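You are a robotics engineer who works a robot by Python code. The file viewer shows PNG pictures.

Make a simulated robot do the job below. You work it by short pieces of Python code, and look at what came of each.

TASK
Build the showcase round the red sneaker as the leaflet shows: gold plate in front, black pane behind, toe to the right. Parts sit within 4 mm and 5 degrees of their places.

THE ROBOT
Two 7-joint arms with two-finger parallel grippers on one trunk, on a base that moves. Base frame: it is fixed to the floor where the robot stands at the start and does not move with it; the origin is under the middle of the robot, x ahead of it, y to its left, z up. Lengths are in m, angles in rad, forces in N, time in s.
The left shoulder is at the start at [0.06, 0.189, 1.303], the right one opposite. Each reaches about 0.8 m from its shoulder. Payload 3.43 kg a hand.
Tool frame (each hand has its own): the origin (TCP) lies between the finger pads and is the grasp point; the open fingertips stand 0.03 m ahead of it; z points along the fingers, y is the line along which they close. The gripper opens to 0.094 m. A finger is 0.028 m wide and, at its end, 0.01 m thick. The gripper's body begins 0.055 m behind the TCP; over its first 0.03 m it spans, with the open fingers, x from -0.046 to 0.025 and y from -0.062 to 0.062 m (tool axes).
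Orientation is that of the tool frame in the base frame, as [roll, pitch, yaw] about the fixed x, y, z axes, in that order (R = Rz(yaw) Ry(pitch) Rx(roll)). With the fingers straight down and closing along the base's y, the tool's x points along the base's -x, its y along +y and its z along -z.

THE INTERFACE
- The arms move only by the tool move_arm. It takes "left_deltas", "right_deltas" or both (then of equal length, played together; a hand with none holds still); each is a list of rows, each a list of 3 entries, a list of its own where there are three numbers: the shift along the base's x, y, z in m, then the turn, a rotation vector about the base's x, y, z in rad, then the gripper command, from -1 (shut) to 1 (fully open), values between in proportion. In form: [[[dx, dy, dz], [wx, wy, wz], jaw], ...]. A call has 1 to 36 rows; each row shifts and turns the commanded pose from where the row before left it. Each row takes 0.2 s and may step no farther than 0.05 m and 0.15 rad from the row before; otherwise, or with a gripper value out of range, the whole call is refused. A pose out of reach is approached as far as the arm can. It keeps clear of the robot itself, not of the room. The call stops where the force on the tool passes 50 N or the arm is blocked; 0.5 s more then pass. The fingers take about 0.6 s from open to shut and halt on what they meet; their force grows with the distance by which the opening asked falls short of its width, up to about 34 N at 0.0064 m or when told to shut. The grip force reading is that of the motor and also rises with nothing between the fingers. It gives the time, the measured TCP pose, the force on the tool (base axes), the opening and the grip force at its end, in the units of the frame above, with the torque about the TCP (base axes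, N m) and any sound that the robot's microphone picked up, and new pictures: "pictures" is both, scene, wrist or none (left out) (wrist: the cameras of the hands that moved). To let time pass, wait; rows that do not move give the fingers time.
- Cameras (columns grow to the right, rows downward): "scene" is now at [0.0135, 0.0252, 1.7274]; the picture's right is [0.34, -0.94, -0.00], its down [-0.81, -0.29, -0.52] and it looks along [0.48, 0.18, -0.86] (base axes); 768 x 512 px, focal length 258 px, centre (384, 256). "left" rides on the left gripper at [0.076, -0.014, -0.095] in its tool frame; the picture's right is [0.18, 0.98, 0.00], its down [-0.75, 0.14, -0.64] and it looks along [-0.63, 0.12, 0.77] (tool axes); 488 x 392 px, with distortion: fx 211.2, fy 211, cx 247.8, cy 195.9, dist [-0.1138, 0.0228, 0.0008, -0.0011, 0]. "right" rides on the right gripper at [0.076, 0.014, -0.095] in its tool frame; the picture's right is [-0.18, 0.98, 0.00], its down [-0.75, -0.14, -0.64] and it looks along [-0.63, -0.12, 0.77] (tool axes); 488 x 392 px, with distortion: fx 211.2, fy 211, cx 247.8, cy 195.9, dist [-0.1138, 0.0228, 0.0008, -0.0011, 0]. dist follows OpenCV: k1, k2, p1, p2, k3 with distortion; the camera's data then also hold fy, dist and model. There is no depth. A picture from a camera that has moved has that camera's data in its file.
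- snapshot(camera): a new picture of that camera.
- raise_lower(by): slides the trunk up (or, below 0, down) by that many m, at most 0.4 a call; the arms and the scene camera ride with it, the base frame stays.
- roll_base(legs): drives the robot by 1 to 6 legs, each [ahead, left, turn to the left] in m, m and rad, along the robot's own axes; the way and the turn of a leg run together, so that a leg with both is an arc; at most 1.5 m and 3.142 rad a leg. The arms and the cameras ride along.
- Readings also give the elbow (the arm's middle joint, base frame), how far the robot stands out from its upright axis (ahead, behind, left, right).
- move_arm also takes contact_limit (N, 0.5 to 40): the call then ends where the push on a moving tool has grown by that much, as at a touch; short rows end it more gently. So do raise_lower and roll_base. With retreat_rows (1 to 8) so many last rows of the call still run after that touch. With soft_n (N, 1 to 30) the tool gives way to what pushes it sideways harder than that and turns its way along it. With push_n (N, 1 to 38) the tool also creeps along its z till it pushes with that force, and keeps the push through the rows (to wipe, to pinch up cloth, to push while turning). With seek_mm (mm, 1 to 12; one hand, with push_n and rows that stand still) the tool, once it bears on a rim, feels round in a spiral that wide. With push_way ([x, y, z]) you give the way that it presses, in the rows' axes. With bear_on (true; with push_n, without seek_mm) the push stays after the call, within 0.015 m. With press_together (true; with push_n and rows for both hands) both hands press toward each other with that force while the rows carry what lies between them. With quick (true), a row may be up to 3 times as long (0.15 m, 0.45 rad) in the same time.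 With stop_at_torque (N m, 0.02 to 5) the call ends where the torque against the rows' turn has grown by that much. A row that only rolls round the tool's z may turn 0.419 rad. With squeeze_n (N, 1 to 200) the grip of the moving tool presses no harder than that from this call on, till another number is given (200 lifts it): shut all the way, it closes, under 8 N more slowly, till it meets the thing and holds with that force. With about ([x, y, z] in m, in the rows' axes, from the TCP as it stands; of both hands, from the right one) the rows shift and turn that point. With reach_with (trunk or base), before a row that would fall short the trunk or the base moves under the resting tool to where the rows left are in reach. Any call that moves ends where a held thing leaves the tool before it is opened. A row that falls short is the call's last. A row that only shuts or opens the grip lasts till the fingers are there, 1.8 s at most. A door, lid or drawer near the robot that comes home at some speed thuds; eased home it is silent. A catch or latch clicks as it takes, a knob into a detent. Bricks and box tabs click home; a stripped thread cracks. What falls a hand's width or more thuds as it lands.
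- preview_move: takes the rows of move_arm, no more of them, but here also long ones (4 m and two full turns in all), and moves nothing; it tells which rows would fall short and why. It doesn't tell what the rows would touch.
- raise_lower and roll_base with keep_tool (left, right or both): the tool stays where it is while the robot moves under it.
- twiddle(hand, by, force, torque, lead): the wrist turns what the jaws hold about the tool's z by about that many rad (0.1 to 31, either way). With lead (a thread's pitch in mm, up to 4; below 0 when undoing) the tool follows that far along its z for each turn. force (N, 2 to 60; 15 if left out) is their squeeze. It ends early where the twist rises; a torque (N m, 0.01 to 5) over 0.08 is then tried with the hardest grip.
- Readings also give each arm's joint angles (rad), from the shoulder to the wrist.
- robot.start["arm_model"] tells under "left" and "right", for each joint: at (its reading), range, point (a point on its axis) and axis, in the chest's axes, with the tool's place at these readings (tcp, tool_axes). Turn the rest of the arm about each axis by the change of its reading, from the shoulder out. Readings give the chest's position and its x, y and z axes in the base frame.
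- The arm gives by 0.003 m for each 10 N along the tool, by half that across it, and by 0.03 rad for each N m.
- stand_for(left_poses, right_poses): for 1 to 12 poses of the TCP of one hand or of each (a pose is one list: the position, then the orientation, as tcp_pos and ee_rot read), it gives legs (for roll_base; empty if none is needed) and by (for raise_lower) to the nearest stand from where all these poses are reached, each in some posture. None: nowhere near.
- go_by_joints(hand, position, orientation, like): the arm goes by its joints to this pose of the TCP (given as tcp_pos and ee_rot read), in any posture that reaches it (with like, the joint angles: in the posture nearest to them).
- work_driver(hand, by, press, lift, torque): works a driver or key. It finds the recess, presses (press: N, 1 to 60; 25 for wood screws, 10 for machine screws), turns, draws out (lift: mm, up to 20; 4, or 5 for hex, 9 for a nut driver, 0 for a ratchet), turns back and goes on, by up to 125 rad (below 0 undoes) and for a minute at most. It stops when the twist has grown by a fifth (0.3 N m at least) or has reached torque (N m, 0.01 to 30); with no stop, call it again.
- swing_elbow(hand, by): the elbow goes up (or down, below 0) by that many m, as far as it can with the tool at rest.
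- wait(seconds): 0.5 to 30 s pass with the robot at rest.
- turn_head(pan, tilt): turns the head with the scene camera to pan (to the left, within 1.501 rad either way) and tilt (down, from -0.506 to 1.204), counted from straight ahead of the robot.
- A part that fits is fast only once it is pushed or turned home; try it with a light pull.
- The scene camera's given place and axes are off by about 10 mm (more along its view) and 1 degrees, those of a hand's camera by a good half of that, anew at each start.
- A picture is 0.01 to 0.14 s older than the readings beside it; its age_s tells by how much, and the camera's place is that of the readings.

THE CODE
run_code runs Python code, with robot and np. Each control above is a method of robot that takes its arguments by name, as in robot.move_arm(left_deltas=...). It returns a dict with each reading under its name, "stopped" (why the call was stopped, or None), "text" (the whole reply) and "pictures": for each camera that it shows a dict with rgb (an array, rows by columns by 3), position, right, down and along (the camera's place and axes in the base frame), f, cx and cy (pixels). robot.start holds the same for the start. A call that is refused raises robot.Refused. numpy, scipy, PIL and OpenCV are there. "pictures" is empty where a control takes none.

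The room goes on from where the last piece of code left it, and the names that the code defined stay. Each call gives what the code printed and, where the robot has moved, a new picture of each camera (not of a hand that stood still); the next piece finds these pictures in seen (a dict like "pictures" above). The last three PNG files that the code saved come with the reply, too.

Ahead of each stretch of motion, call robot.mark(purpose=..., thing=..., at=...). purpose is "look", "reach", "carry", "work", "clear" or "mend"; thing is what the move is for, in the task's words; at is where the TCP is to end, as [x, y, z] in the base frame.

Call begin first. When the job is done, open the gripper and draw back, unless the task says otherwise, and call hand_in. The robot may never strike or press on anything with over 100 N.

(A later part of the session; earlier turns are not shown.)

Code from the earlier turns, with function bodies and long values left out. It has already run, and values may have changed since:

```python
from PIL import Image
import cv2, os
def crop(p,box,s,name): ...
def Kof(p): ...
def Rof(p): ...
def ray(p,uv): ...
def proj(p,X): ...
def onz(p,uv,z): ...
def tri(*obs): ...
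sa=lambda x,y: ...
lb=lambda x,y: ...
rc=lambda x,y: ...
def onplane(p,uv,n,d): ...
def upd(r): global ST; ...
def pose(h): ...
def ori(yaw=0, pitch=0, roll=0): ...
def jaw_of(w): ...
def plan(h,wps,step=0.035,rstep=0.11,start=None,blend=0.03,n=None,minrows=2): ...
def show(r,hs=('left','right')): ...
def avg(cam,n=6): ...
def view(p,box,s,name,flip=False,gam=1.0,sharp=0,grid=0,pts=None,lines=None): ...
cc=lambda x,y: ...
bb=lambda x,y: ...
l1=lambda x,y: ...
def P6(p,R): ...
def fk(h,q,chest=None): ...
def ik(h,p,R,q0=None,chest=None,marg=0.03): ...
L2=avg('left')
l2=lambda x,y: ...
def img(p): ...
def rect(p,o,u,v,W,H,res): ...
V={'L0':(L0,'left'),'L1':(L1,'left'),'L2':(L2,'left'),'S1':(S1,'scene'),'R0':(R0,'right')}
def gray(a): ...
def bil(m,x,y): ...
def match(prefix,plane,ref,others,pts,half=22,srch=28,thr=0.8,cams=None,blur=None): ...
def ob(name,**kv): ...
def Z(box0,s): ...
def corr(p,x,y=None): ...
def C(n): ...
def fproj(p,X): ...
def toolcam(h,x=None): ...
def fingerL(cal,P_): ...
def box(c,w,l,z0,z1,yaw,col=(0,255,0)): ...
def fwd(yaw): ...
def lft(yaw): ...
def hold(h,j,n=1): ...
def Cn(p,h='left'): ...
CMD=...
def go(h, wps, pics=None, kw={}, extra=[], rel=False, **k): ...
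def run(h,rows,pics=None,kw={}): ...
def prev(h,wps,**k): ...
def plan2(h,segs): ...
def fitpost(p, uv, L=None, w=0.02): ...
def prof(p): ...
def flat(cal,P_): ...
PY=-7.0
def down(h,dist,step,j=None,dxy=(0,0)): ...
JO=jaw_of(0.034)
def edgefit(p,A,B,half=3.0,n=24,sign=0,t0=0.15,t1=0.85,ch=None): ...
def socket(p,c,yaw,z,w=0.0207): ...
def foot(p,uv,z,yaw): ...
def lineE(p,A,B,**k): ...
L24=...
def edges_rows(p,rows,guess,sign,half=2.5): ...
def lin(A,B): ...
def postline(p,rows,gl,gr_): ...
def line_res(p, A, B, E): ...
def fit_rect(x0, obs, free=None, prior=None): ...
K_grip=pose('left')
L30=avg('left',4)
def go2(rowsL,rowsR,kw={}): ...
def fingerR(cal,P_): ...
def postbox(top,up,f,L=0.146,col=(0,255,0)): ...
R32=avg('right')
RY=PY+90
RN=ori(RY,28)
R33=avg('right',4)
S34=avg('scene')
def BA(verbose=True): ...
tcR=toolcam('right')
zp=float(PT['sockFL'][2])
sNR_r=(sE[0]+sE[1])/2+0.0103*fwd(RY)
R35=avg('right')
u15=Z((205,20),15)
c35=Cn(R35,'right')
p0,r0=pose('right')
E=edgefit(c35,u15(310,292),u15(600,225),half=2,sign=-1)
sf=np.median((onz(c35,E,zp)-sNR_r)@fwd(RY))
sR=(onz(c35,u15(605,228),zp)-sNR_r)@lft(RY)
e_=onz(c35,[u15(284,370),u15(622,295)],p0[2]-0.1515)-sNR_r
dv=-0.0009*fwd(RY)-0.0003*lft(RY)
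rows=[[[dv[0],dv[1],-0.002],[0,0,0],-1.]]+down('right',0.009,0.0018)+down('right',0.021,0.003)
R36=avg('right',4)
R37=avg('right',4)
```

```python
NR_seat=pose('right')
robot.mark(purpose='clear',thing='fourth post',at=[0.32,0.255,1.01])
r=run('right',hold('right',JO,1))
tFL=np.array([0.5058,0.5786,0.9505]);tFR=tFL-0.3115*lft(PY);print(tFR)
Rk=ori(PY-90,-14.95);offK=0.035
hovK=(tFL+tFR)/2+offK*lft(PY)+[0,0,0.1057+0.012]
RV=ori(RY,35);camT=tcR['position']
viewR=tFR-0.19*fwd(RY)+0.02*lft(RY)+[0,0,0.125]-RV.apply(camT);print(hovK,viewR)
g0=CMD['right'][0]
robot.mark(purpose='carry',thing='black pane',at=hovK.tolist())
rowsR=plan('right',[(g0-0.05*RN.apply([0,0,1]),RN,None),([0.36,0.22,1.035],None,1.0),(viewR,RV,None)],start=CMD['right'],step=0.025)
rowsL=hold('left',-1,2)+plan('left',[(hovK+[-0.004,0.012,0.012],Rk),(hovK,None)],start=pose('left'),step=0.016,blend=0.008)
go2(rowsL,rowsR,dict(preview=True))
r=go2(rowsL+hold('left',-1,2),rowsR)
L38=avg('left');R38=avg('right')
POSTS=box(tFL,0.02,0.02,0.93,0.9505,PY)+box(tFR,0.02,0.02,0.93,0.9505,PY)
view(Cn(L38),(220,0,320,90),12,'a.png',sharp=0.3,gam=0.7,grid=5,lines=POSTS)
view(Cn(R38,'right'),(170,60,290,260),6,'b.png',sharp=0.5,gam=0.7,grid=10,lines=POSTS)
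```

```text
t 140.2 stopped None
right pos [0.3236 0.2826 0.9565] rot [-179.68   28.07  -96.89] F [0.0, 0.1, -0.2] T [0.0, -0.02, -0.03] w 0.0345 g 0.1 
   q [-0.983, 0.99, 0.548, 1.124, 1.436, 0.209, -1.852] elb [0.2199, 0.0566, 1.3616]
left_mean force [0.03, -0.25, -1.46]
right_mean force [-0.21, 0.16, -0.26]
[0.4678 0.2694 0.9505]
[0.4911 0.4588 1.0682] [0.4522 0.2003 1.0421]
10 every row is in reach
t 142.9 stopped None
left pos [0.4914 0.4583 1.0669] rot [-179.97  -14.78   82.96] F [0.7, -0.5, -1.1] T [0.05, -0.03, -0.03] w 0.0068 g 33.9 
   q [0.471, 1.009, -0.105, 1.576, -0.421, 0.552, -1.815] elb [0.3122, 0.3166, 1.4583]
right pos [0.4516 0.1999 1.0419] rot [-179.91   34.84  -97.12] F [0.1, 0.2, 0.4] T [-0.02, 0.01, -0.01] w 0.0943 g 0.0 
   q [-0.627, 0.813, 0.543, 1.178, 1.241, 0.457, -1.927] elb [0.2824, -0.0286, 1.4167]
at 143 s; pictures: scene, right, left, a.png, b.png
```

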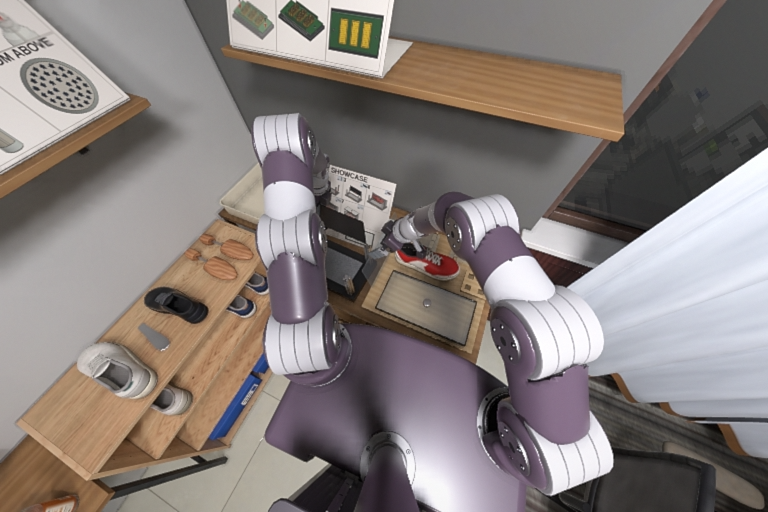

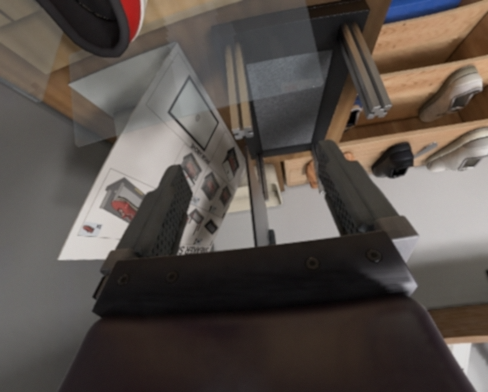

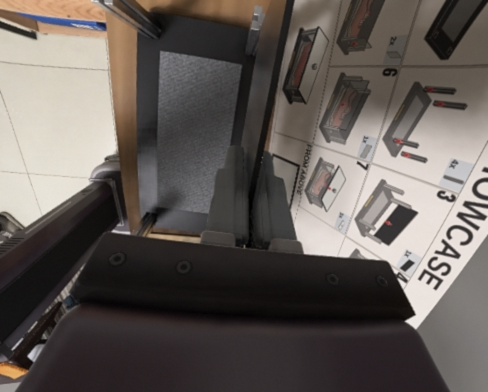

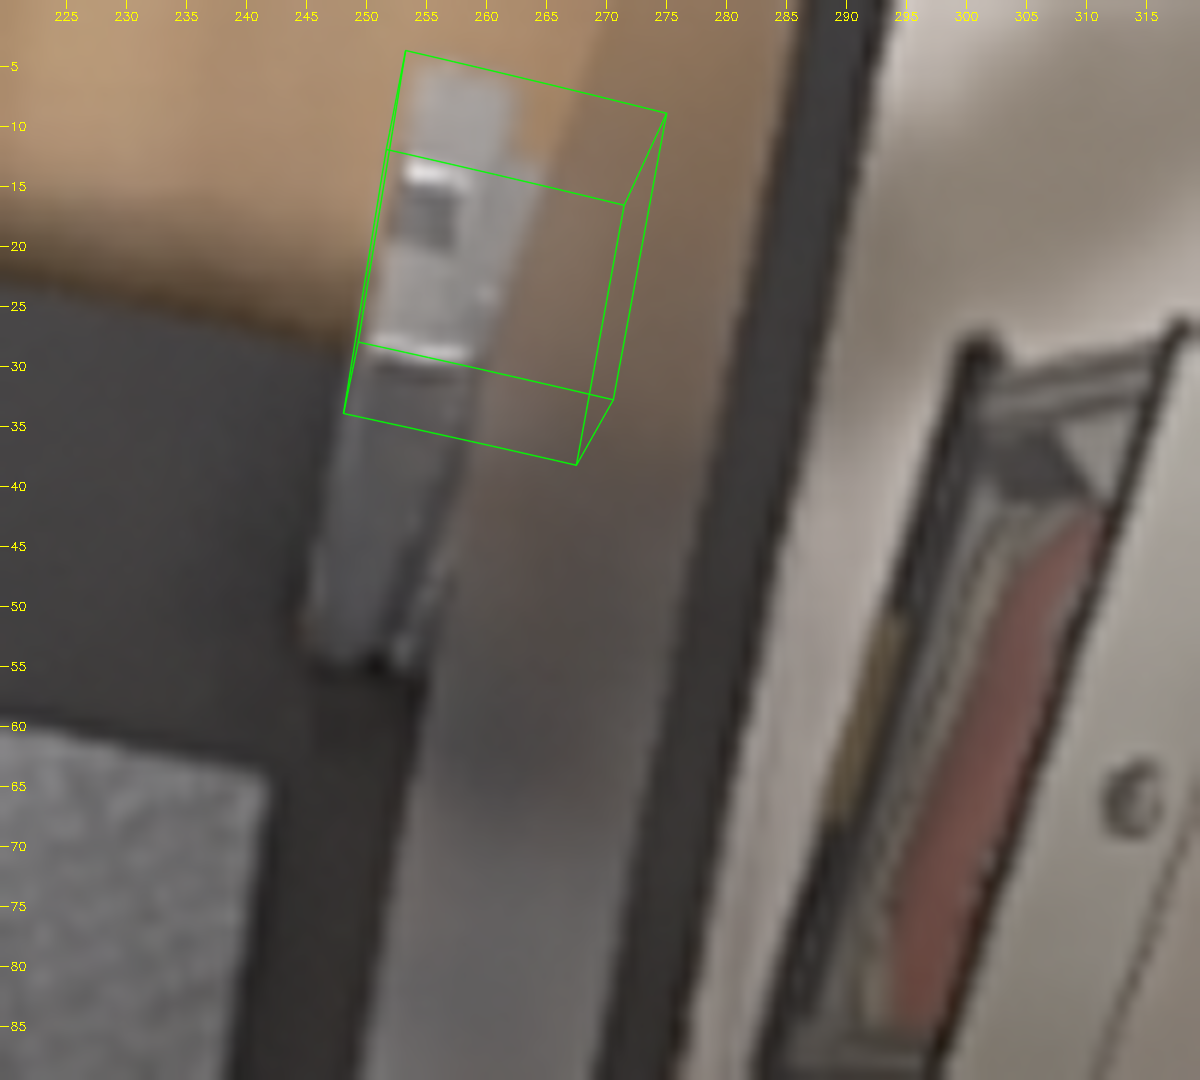

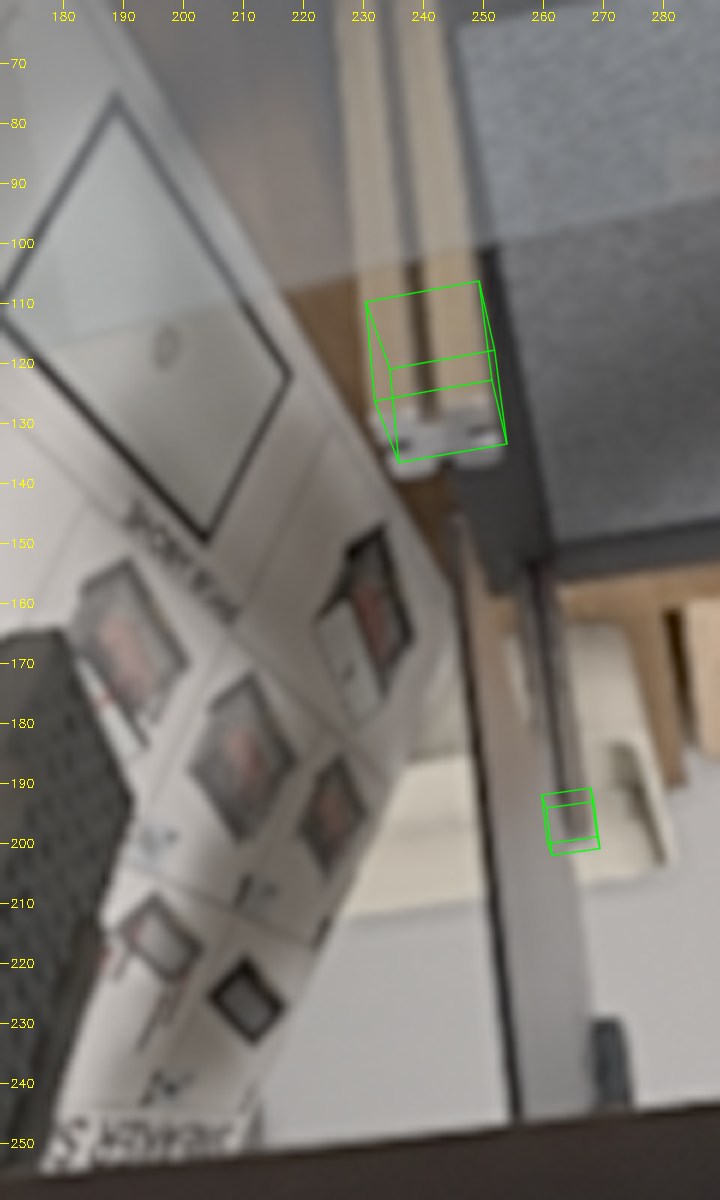

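```python
def panepts(p0,r0,off=0.0347,drop=0.1057,L=0.2978,H=0.1235,ref=None):
    ref=K_grip[1] if ref is None else ref
    Rrel=r0*ref.inv();l0=ref.apply([0,1,0]);l0[2]=0;l0/=np.linalg.norm(l0);al=np.cross([0,0,1],l0)
    if al[1]<0: al=-al
    b=np.array([0,0,-drop])-off*al
    return [p0+Rrel.apply(b+a*al*L/2+[0,0,h_]) for a,h_ in ((-1,0),(1,0),(1,H),(-1,H))]
Q=panepts(*pose('left'));print(np.array(Q));print('R end',(Q[0]-tFR)@fwd(PY),(Q[0]-tFR)@lft(PY),'L end',(Q[1]-tFL)@fwd(PY),(Q[1]-tFL)@lft(PY))
cR38=Cn(R38,'right')
view(cR38,(222,115,272,175),20,'a.png',sharp=0.5,gam=0.8,grid=5)
view(Cn(L38),(243,0,283,50),22,'b.png',sharp=0.3,gam=0.8,grid=5)
print(proj(Cn(L38),Q[1]),proj(cR38,Q[0]),proj(cR38,tFR))
```

```text
[[0.469  0.2758 0.9618]
 [0.5054 0.5713 0.9609]
 [0.5054 0.5717 1.0844]
 [0.4689 0.2761 1.0853]]
R end 0.00038378481790810146 0.006425449930341117 L end 0.0005238531985227305 -0.007275923352297972
[262.49    23.8098] [245.0615 142.4649] [243.3719 130.0285]
at 143 s; pictures: a.png, b.png
```

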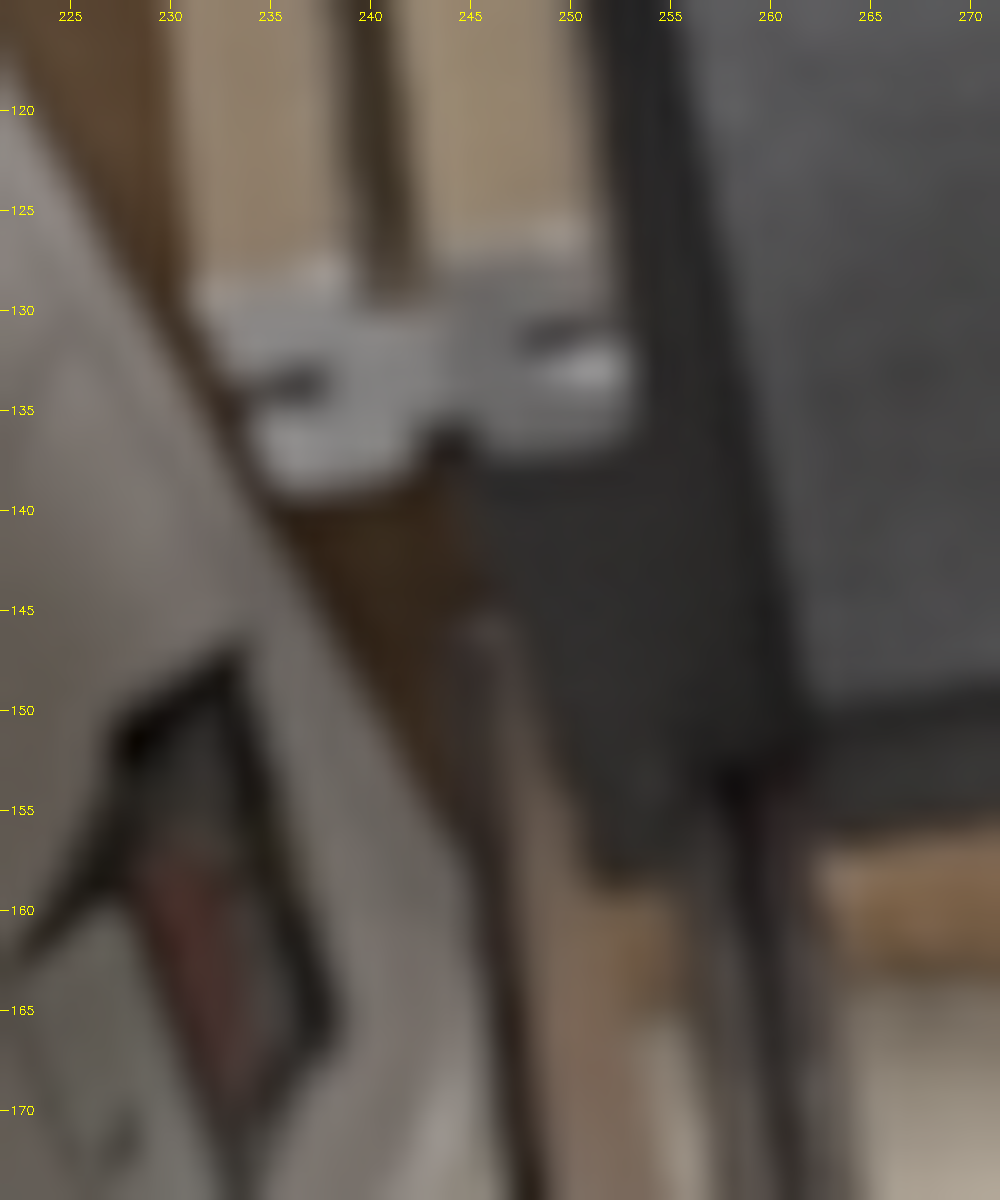

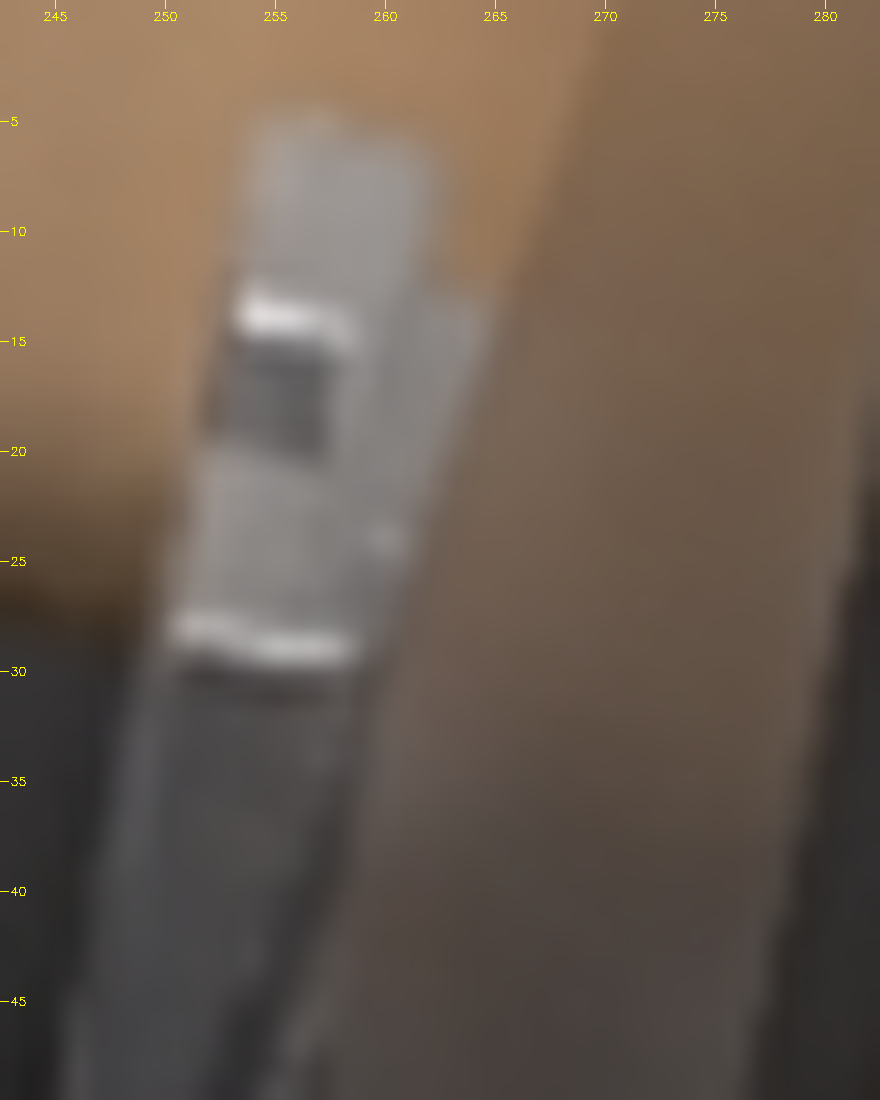

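```python
def darkline(p,rows,guess,half=3):
    g=gray(img(p));out=[]
    for r_ in rows:
        s=np.arange(-half,half+.01,0.25);c0=guess(r_)
        v=np.mean([cv2.remap(g,(guess(r_+k)+s).astype(np.float32)[None],np.full((1,len(s)),r_+k,np.float32),cv2.INTER_CUBIC)[0] for k in (-1,0,1)],0)
        ww=np.maximum(min(v[0],v[-1])*0.6+v.min()*0.4-v,0);out.append((c0+s@ww/max(ww.sum(),1e-9),r_))
    return np.array(out)
def across(p,E,c,along):
    l=lft(PY);Xs=np.array([onplane(p,e,l,l@c+along) for e in E]);return np.c_[Xs[:,2],(Xs-c)@fwd(PY)]
def rightend(p,c,gp,rp,gq,rq):
    cam=Cn(p,'right')
    a=across(cam,darkline(p,rp,gp),c,-0.0085);b=across(cam,darkline(p,rq,gq),c,0.0068)
    fa=np.polyfit(a[:,0],a[:,1],1);fb=np.polyfit(b[:,0],b[:,1],1)
    print('groove',np.round(np.polyval(fa,0.9505)*1e3,2),np.round(np.degrees(fa[0]),2),'pane',np.round(np.polyval(fb,b[:,0].min())*1e3,2),np.round(np.degrees(fb[0]),2),np.round(b[:,1]*1e3,1))
    return np.polyval(fb,b[:,0].min())-np.polyval(fa,0.9505)
eR=rightend(R38,tFR,lin((234.3,62),(240.8,127)),range(66,128,6),lin((246.3,160),(255.6,244)),range(160,244,8));print(eR)
eL=-0.00015
def corr_row(eL,eR,dz,dal=0,xl=0.114,xr=0.184):
    # remove across errors eL,eR of the two ends; TCP lies xl from the left end
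    dx=-(eL*xr+eR*xl)/(xl+xr);dyaw=-(eR-eL)/(xl+xr)
    return [(dx*fwd(PY)+dal*lft(PY)+[0,0,dz]).tolist(),[0,0,float(dyaw)],-1.]
rw=corr_row(eL,eR,-0.004,dal=0.0003);print(rw)
r=run('left',[rw,[[0,0,-0.004],[0,0,0],-1.]]+hold('left',-1,1))
L39=avg('left');R39=avg('right')
Q=panepts(*pose('left'));print(np.array(Q));print('R end',(Q[0]-tFR)@fwd(PY),(Q[0]-tFR)@lft(PY),'L end',(Q[1]-tFL)@fwd(PY),(Q[1]-tFL)@lft(PY))
print(rightend(R39,tFR,lin((234.3,62),(240.8,127)),range(66,128,6),lin((245.8,160),(255.2,244)),range(160,244,8)))
view(R39,(222,115,272,175),20,'a.png',sharp=0.5,gam=0.8,grid=5)
view(L39,(243,0,283,50),22,'b.png',sharp=0.3,gam=0.8,grid=5)
```

```text
groove 1.23 -0.08 pane 1.07 -0.15 [1.2 1.1 1.  1.  0.8 0.9 0.9 0.9 0.9 0.9 1. ]
-0.00016184789280078763
[[0.00018994135719764454, 0.00027893108149683993, -0.004], [0, 0, 3.975802953284444e-05], -1.0]
t 143.8 stopped None
left pos [0.4925 0.4597 1.0594] rot [-179.97  -14.9    82.96] F [-1.2, 0.0, -1.6] T [0.07, -0.01, 0.01] w 0.0068 g 34.4 
   q [0.471, 1.026, -0.098, 1.566, -0.429, 0.539, -1.806] elb [0.3106, 0.3189, 1.4558]
[[0.4701 0.2774 0.9539]
 [0.5066 0.5729 0.9536]
 [0.5065 0.5731 1.0771]
 [0.47   0.2775 1.0774]]
R end 0.001305099807006135 0.008159735723311213 L end 0.0014451689301713143 -0.005540446198320763
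groove 1.2 -0.09 pane 1.27 0.05 [1.4 1.3 1.2 1.3 1.1 1.2 1.3 1.4 1.4 1.4 1.4]
6.959319310200765e-05
at 144 s; pictures: scene, left, a.png, b.png
```

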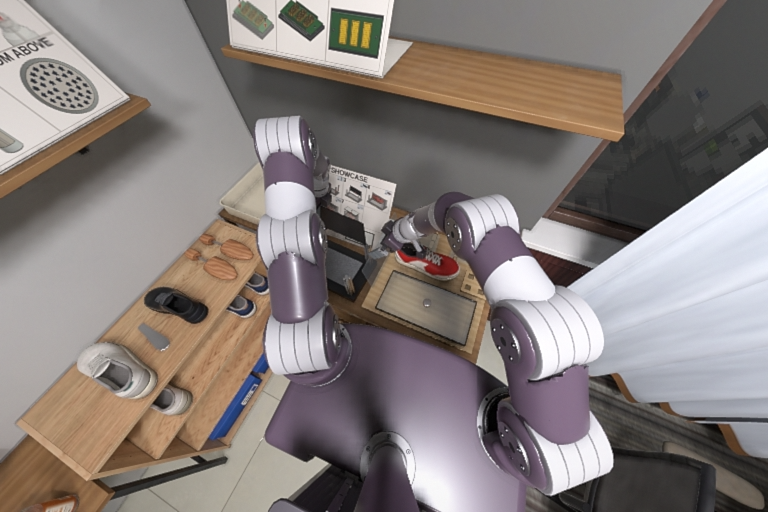

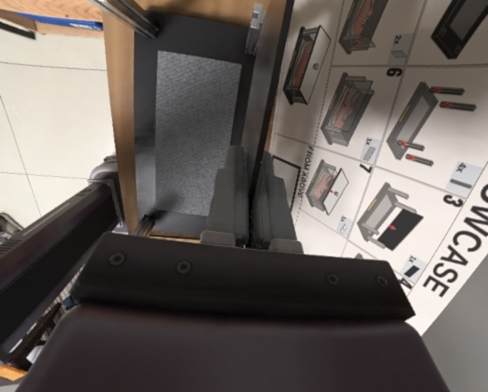

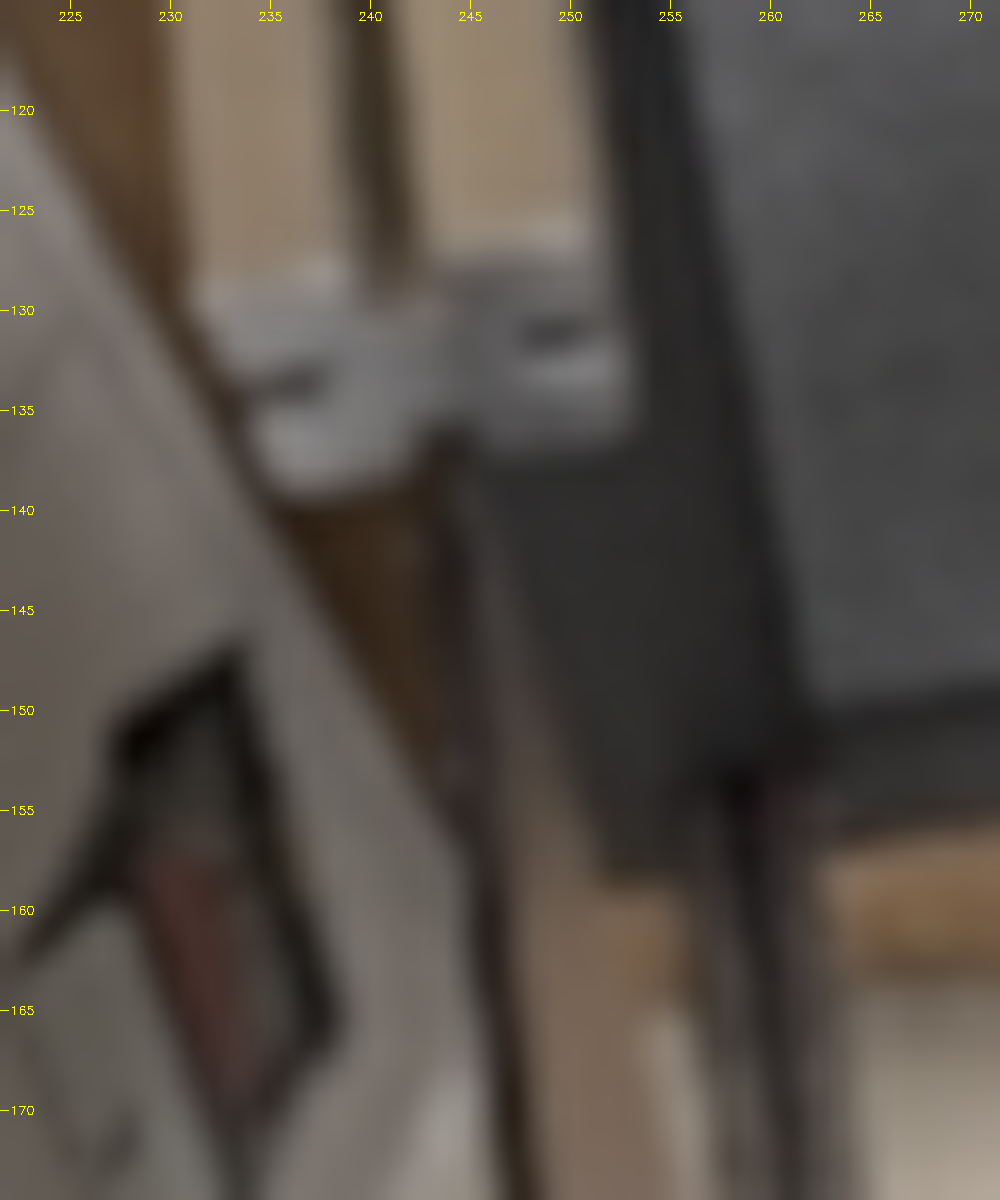

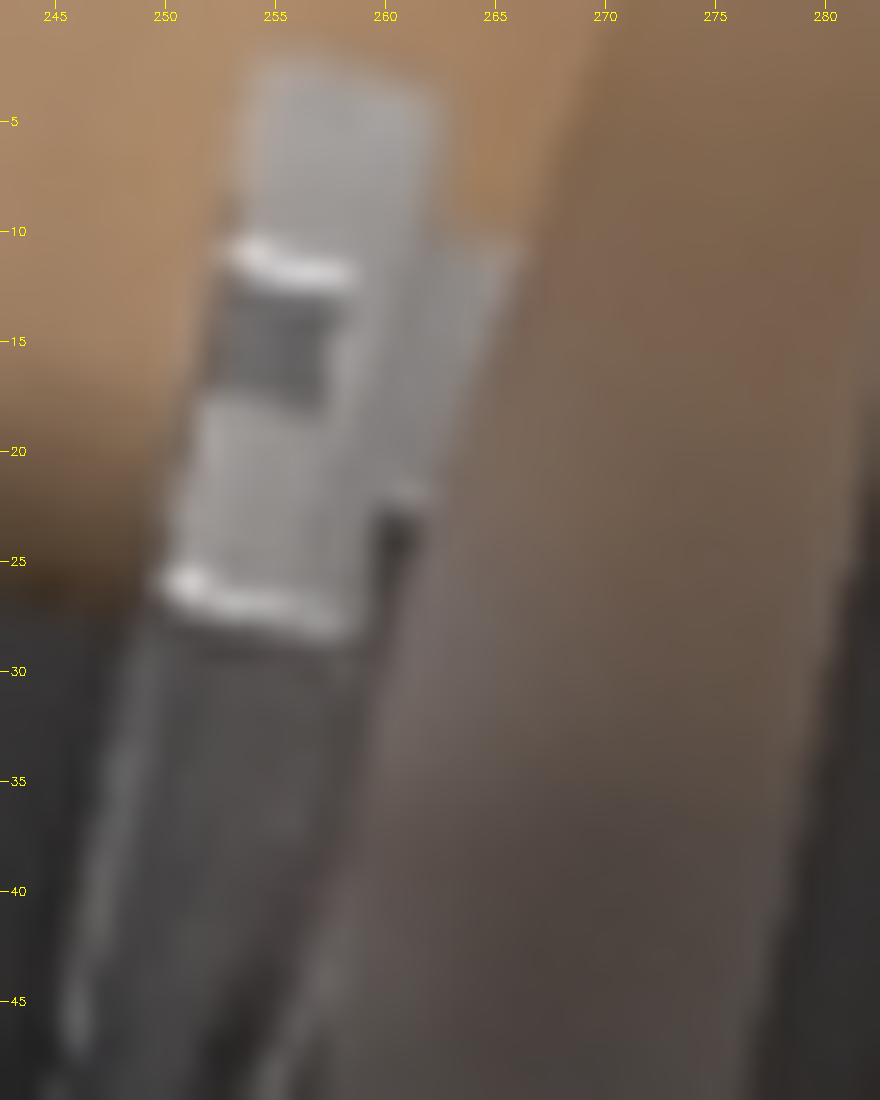

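```python
rw=corr_row(0.0004,0.0,-0.002);print(rw)
r=run('left',[rw]+down('left',0.014,0.002),kw=dict(contact_limit=3))
L40=avg('left',4);R40=avg('right',4)
view(R40,(222,105,272,165),16,'a.png',sharp=0.5,gam=0.8,grid=5)
view(L40,(243,0,283,50),18,'b.png',sharp=0.3,gam=0.8,grid=5)
```

```text
[[-0.00024513891530470236, 3.0099274075902196e-05, -0.002], [0, 0, 0.001342281879194631], -1.0]
t 145.8 stopped None
left pos [0.4915 0.4581 1.0431] rot [-179.97  -14.9    83.08] F [0.8, 0.3, -1.1] T [0.06, 0.02, -0.02] w 0.0068 g 34.3 
   q [0.471, 1.056, -0.084, 1.552, -0.452, 0.513, -1.778] elb [0.3167, 0.318, 1.4434]
at 146 s; pictures: scene, left, a.png, b.png
```

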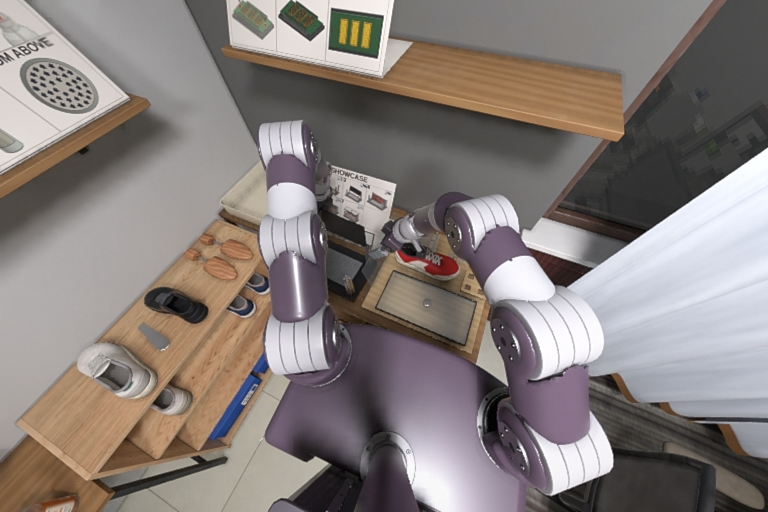

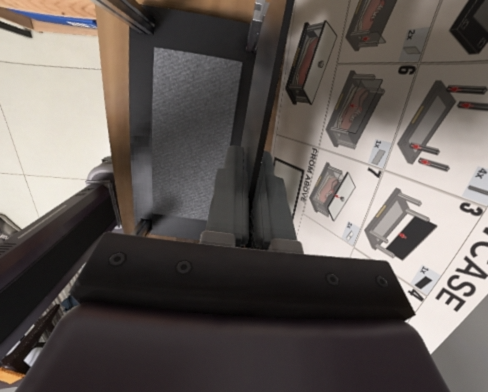

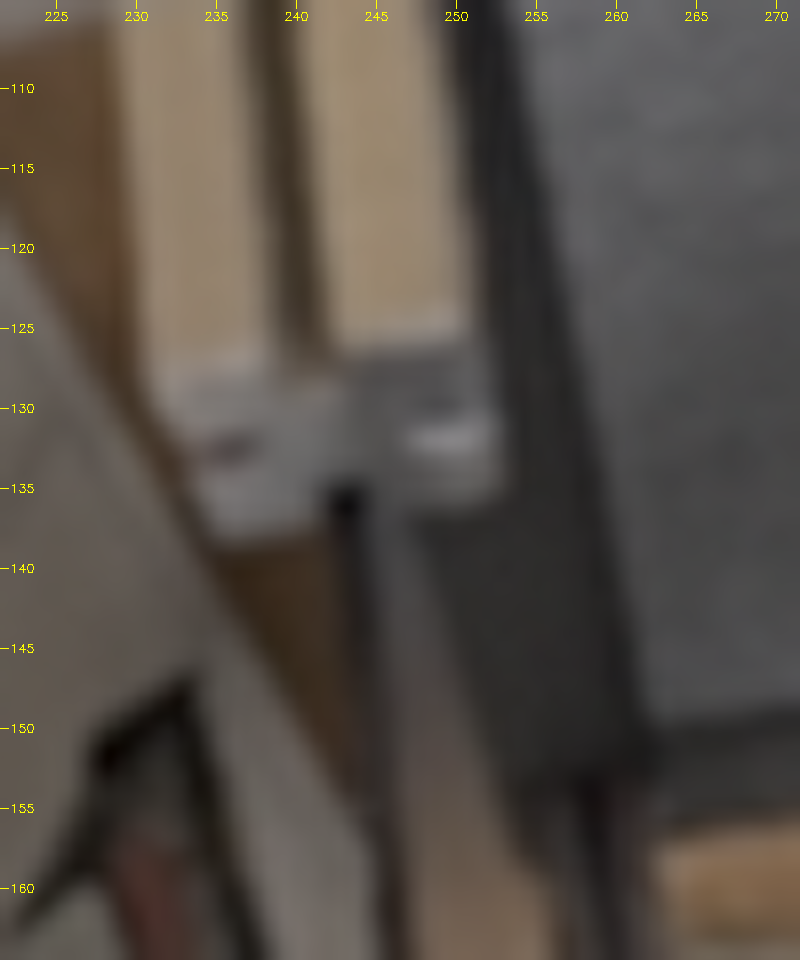

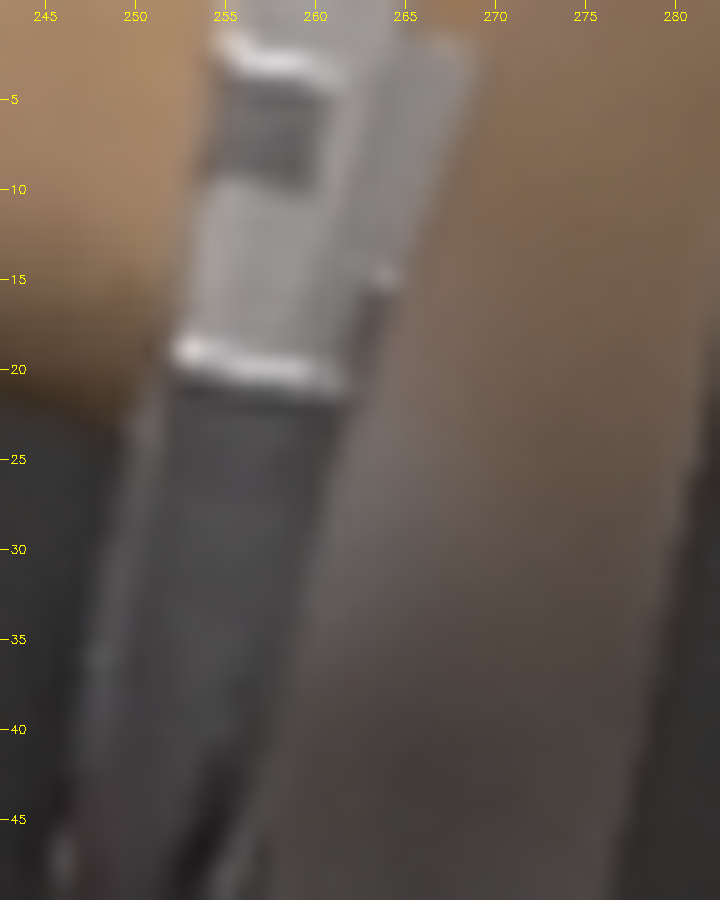

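```python
r=run('left',down('left',0.104,0.005,dxy=(0,0.0005))+down('left',0.018,0.003),kw=dict(contact_limit=5))
L41=avg('left',4);R41=avg('right',4)
Q=panepts(*pose('left'));print(np.array(Q))
view(R41,(200,20,300,200),6,'a.png',sharp=0.5,gam=0.8,grid=10)
view(L41,(120,0,330,260),4,'b.png',sharp=0.3,gam=0.6,grid=10)
```

```text
t 151.5 stopped stopped in row 26 (left hand): the force on the tool changed by as much as was asked; the commanded pose now lies on the row's line, as far along as the tool got
left pos [0.4908 0.4595 0.9311] rot [-179.91  -15.01   82.96] F [0.7, 0.5, -0.3] T [-0.12, 0.03, -0.02] w 0.0068 g 34.1 
   q [0.473, 1.323, -0.019, 1.344, -0.579, 0.403, -1.639] elb [0.3407, 0.3343, 1.3524]
[[0.4684 0.2774 0.8252]
 [0.5048 0.573  0.8255]
 [0.5047 0.5728 0.949 ]
 [0.4684 0.2773 0.9487]]
at 152 s; pictures: scene, left, a.png, b.png
```

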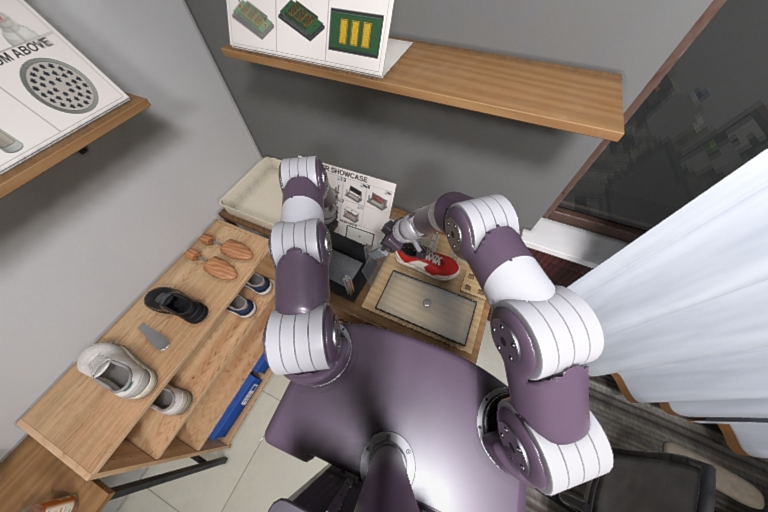

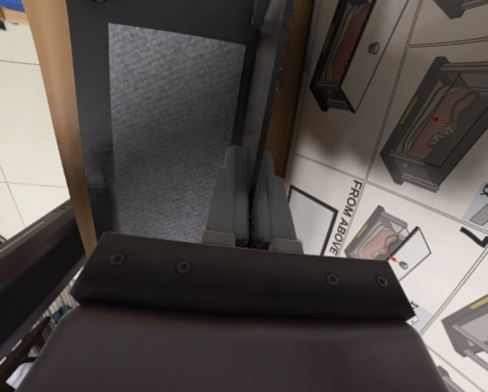

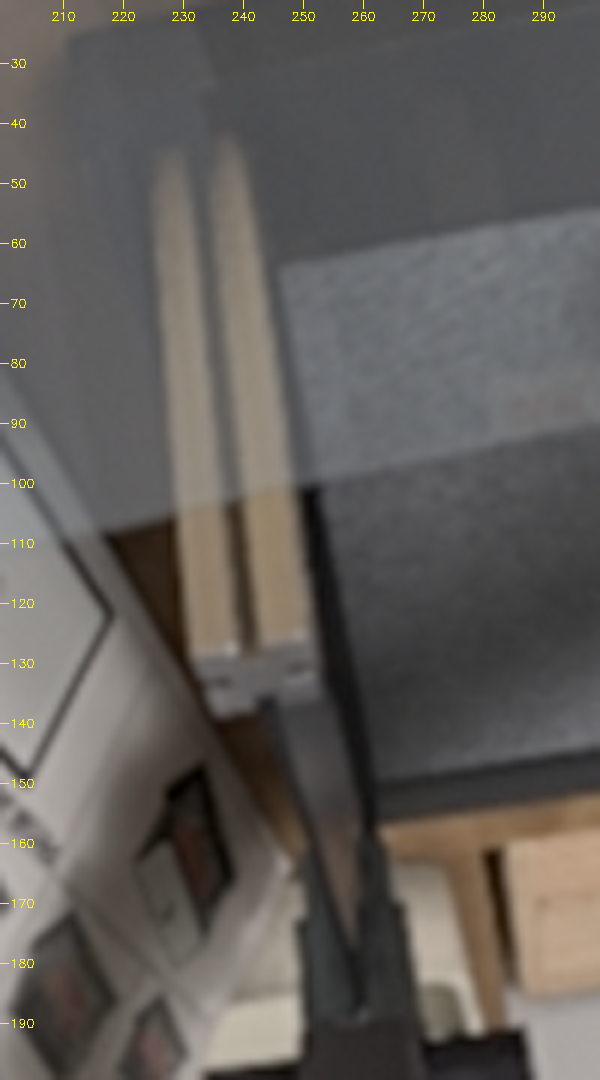

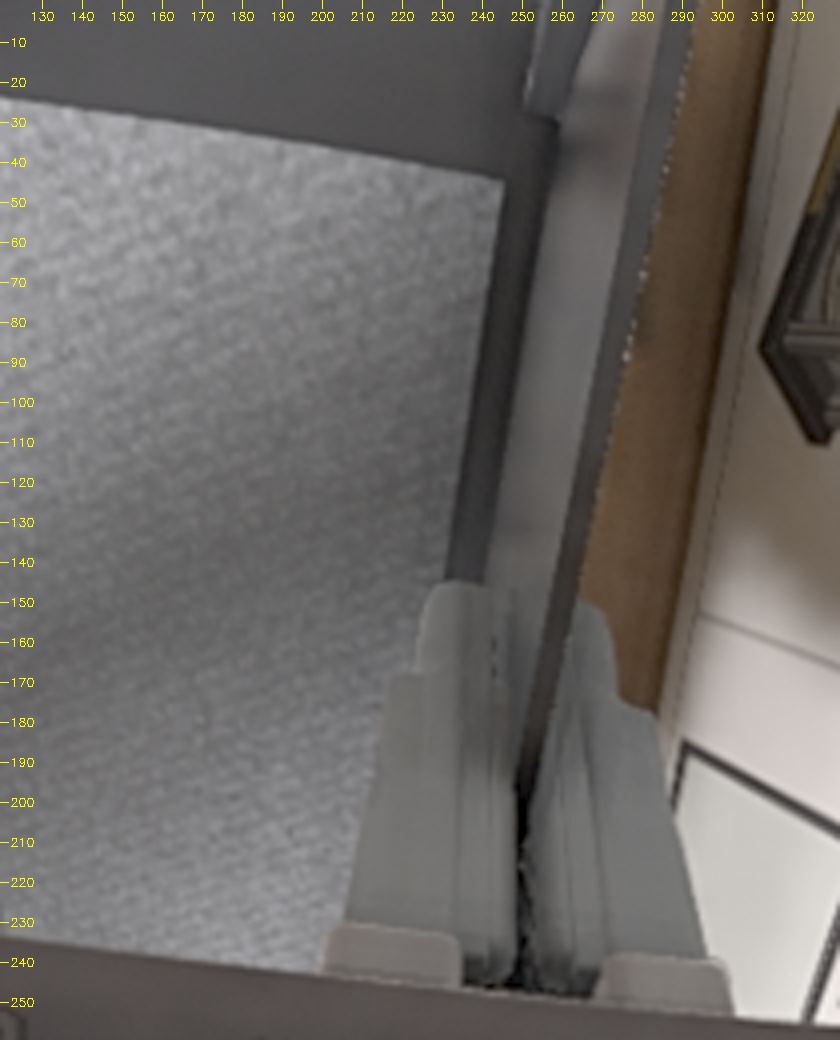

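```python
def topview(p,z,x0=0.48,x1=0.63,y0=-0.11,y1=0.22,res=0.0004,lines=None,gam=0.8):
    # picture: right = -y, up = +x
    W=int((y1-y0)/res);H=int((x1-x0)/res)
    a=rect(p,[x1,y1,z],[0,-1,0],[-1,0,0],W,H,res)[0];a=(np.clip(a/255,0,1)**gam*255).astype(np.uint8).copy()
    for y in np.arange(np.ceil(y0*50)/50,y1,0.02):
        X=int((y1-y)/res);cv2.line(a,(X,0),(X,6),(255,255,0),1);cv2.putText(a,'%d'%round(y*1000),(X-10,18),0,0.35,(255,255,0),1)
    for x in np.arange(np.ceil(x0*50)/50,x1,0.02):
        Y=int((x1-x)/res);cv2.line(a,(0,Y),(6,Y),(255,255,0),1);cv2.putText(a,'%d'%round(x*1000),(8,Y+4),0,0.35,(255,255,0),1)
    for ln in lines or []:
        q=np.array([((y1-p_[1])/res,(x1-p_[0])/res) for p_ in ln]);cv2.polylines(a,[np.round(q*16).astype(np.int32)],False,(0,255,0),1,cv2.LINE_AA,4)
    return a
ims=[topview(p,0.815) for p in (Cn(S34,'scene'),Cn(R32,'right'),Cn(L30),Cn(L24),Cn(R33,'right'),Cn(L2))]
Image.fromarray(np.vstack([np.hstack(ims[0:2]),np.hstack(ims[2:4]),np.hstack(ims[4:6])])).save('a.png')
view(Cn(L30),(250,0,430,260),4,'b.png',sharp=0.5,gam=0.7,grid=10)
view(Cn(R32,'right'),(280,0,488,150),6,'c.png',sharp=0.5,gam=0.7,grid=10)
```

```text
at 152 s; pictures: a.png, b.png, c.png
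```

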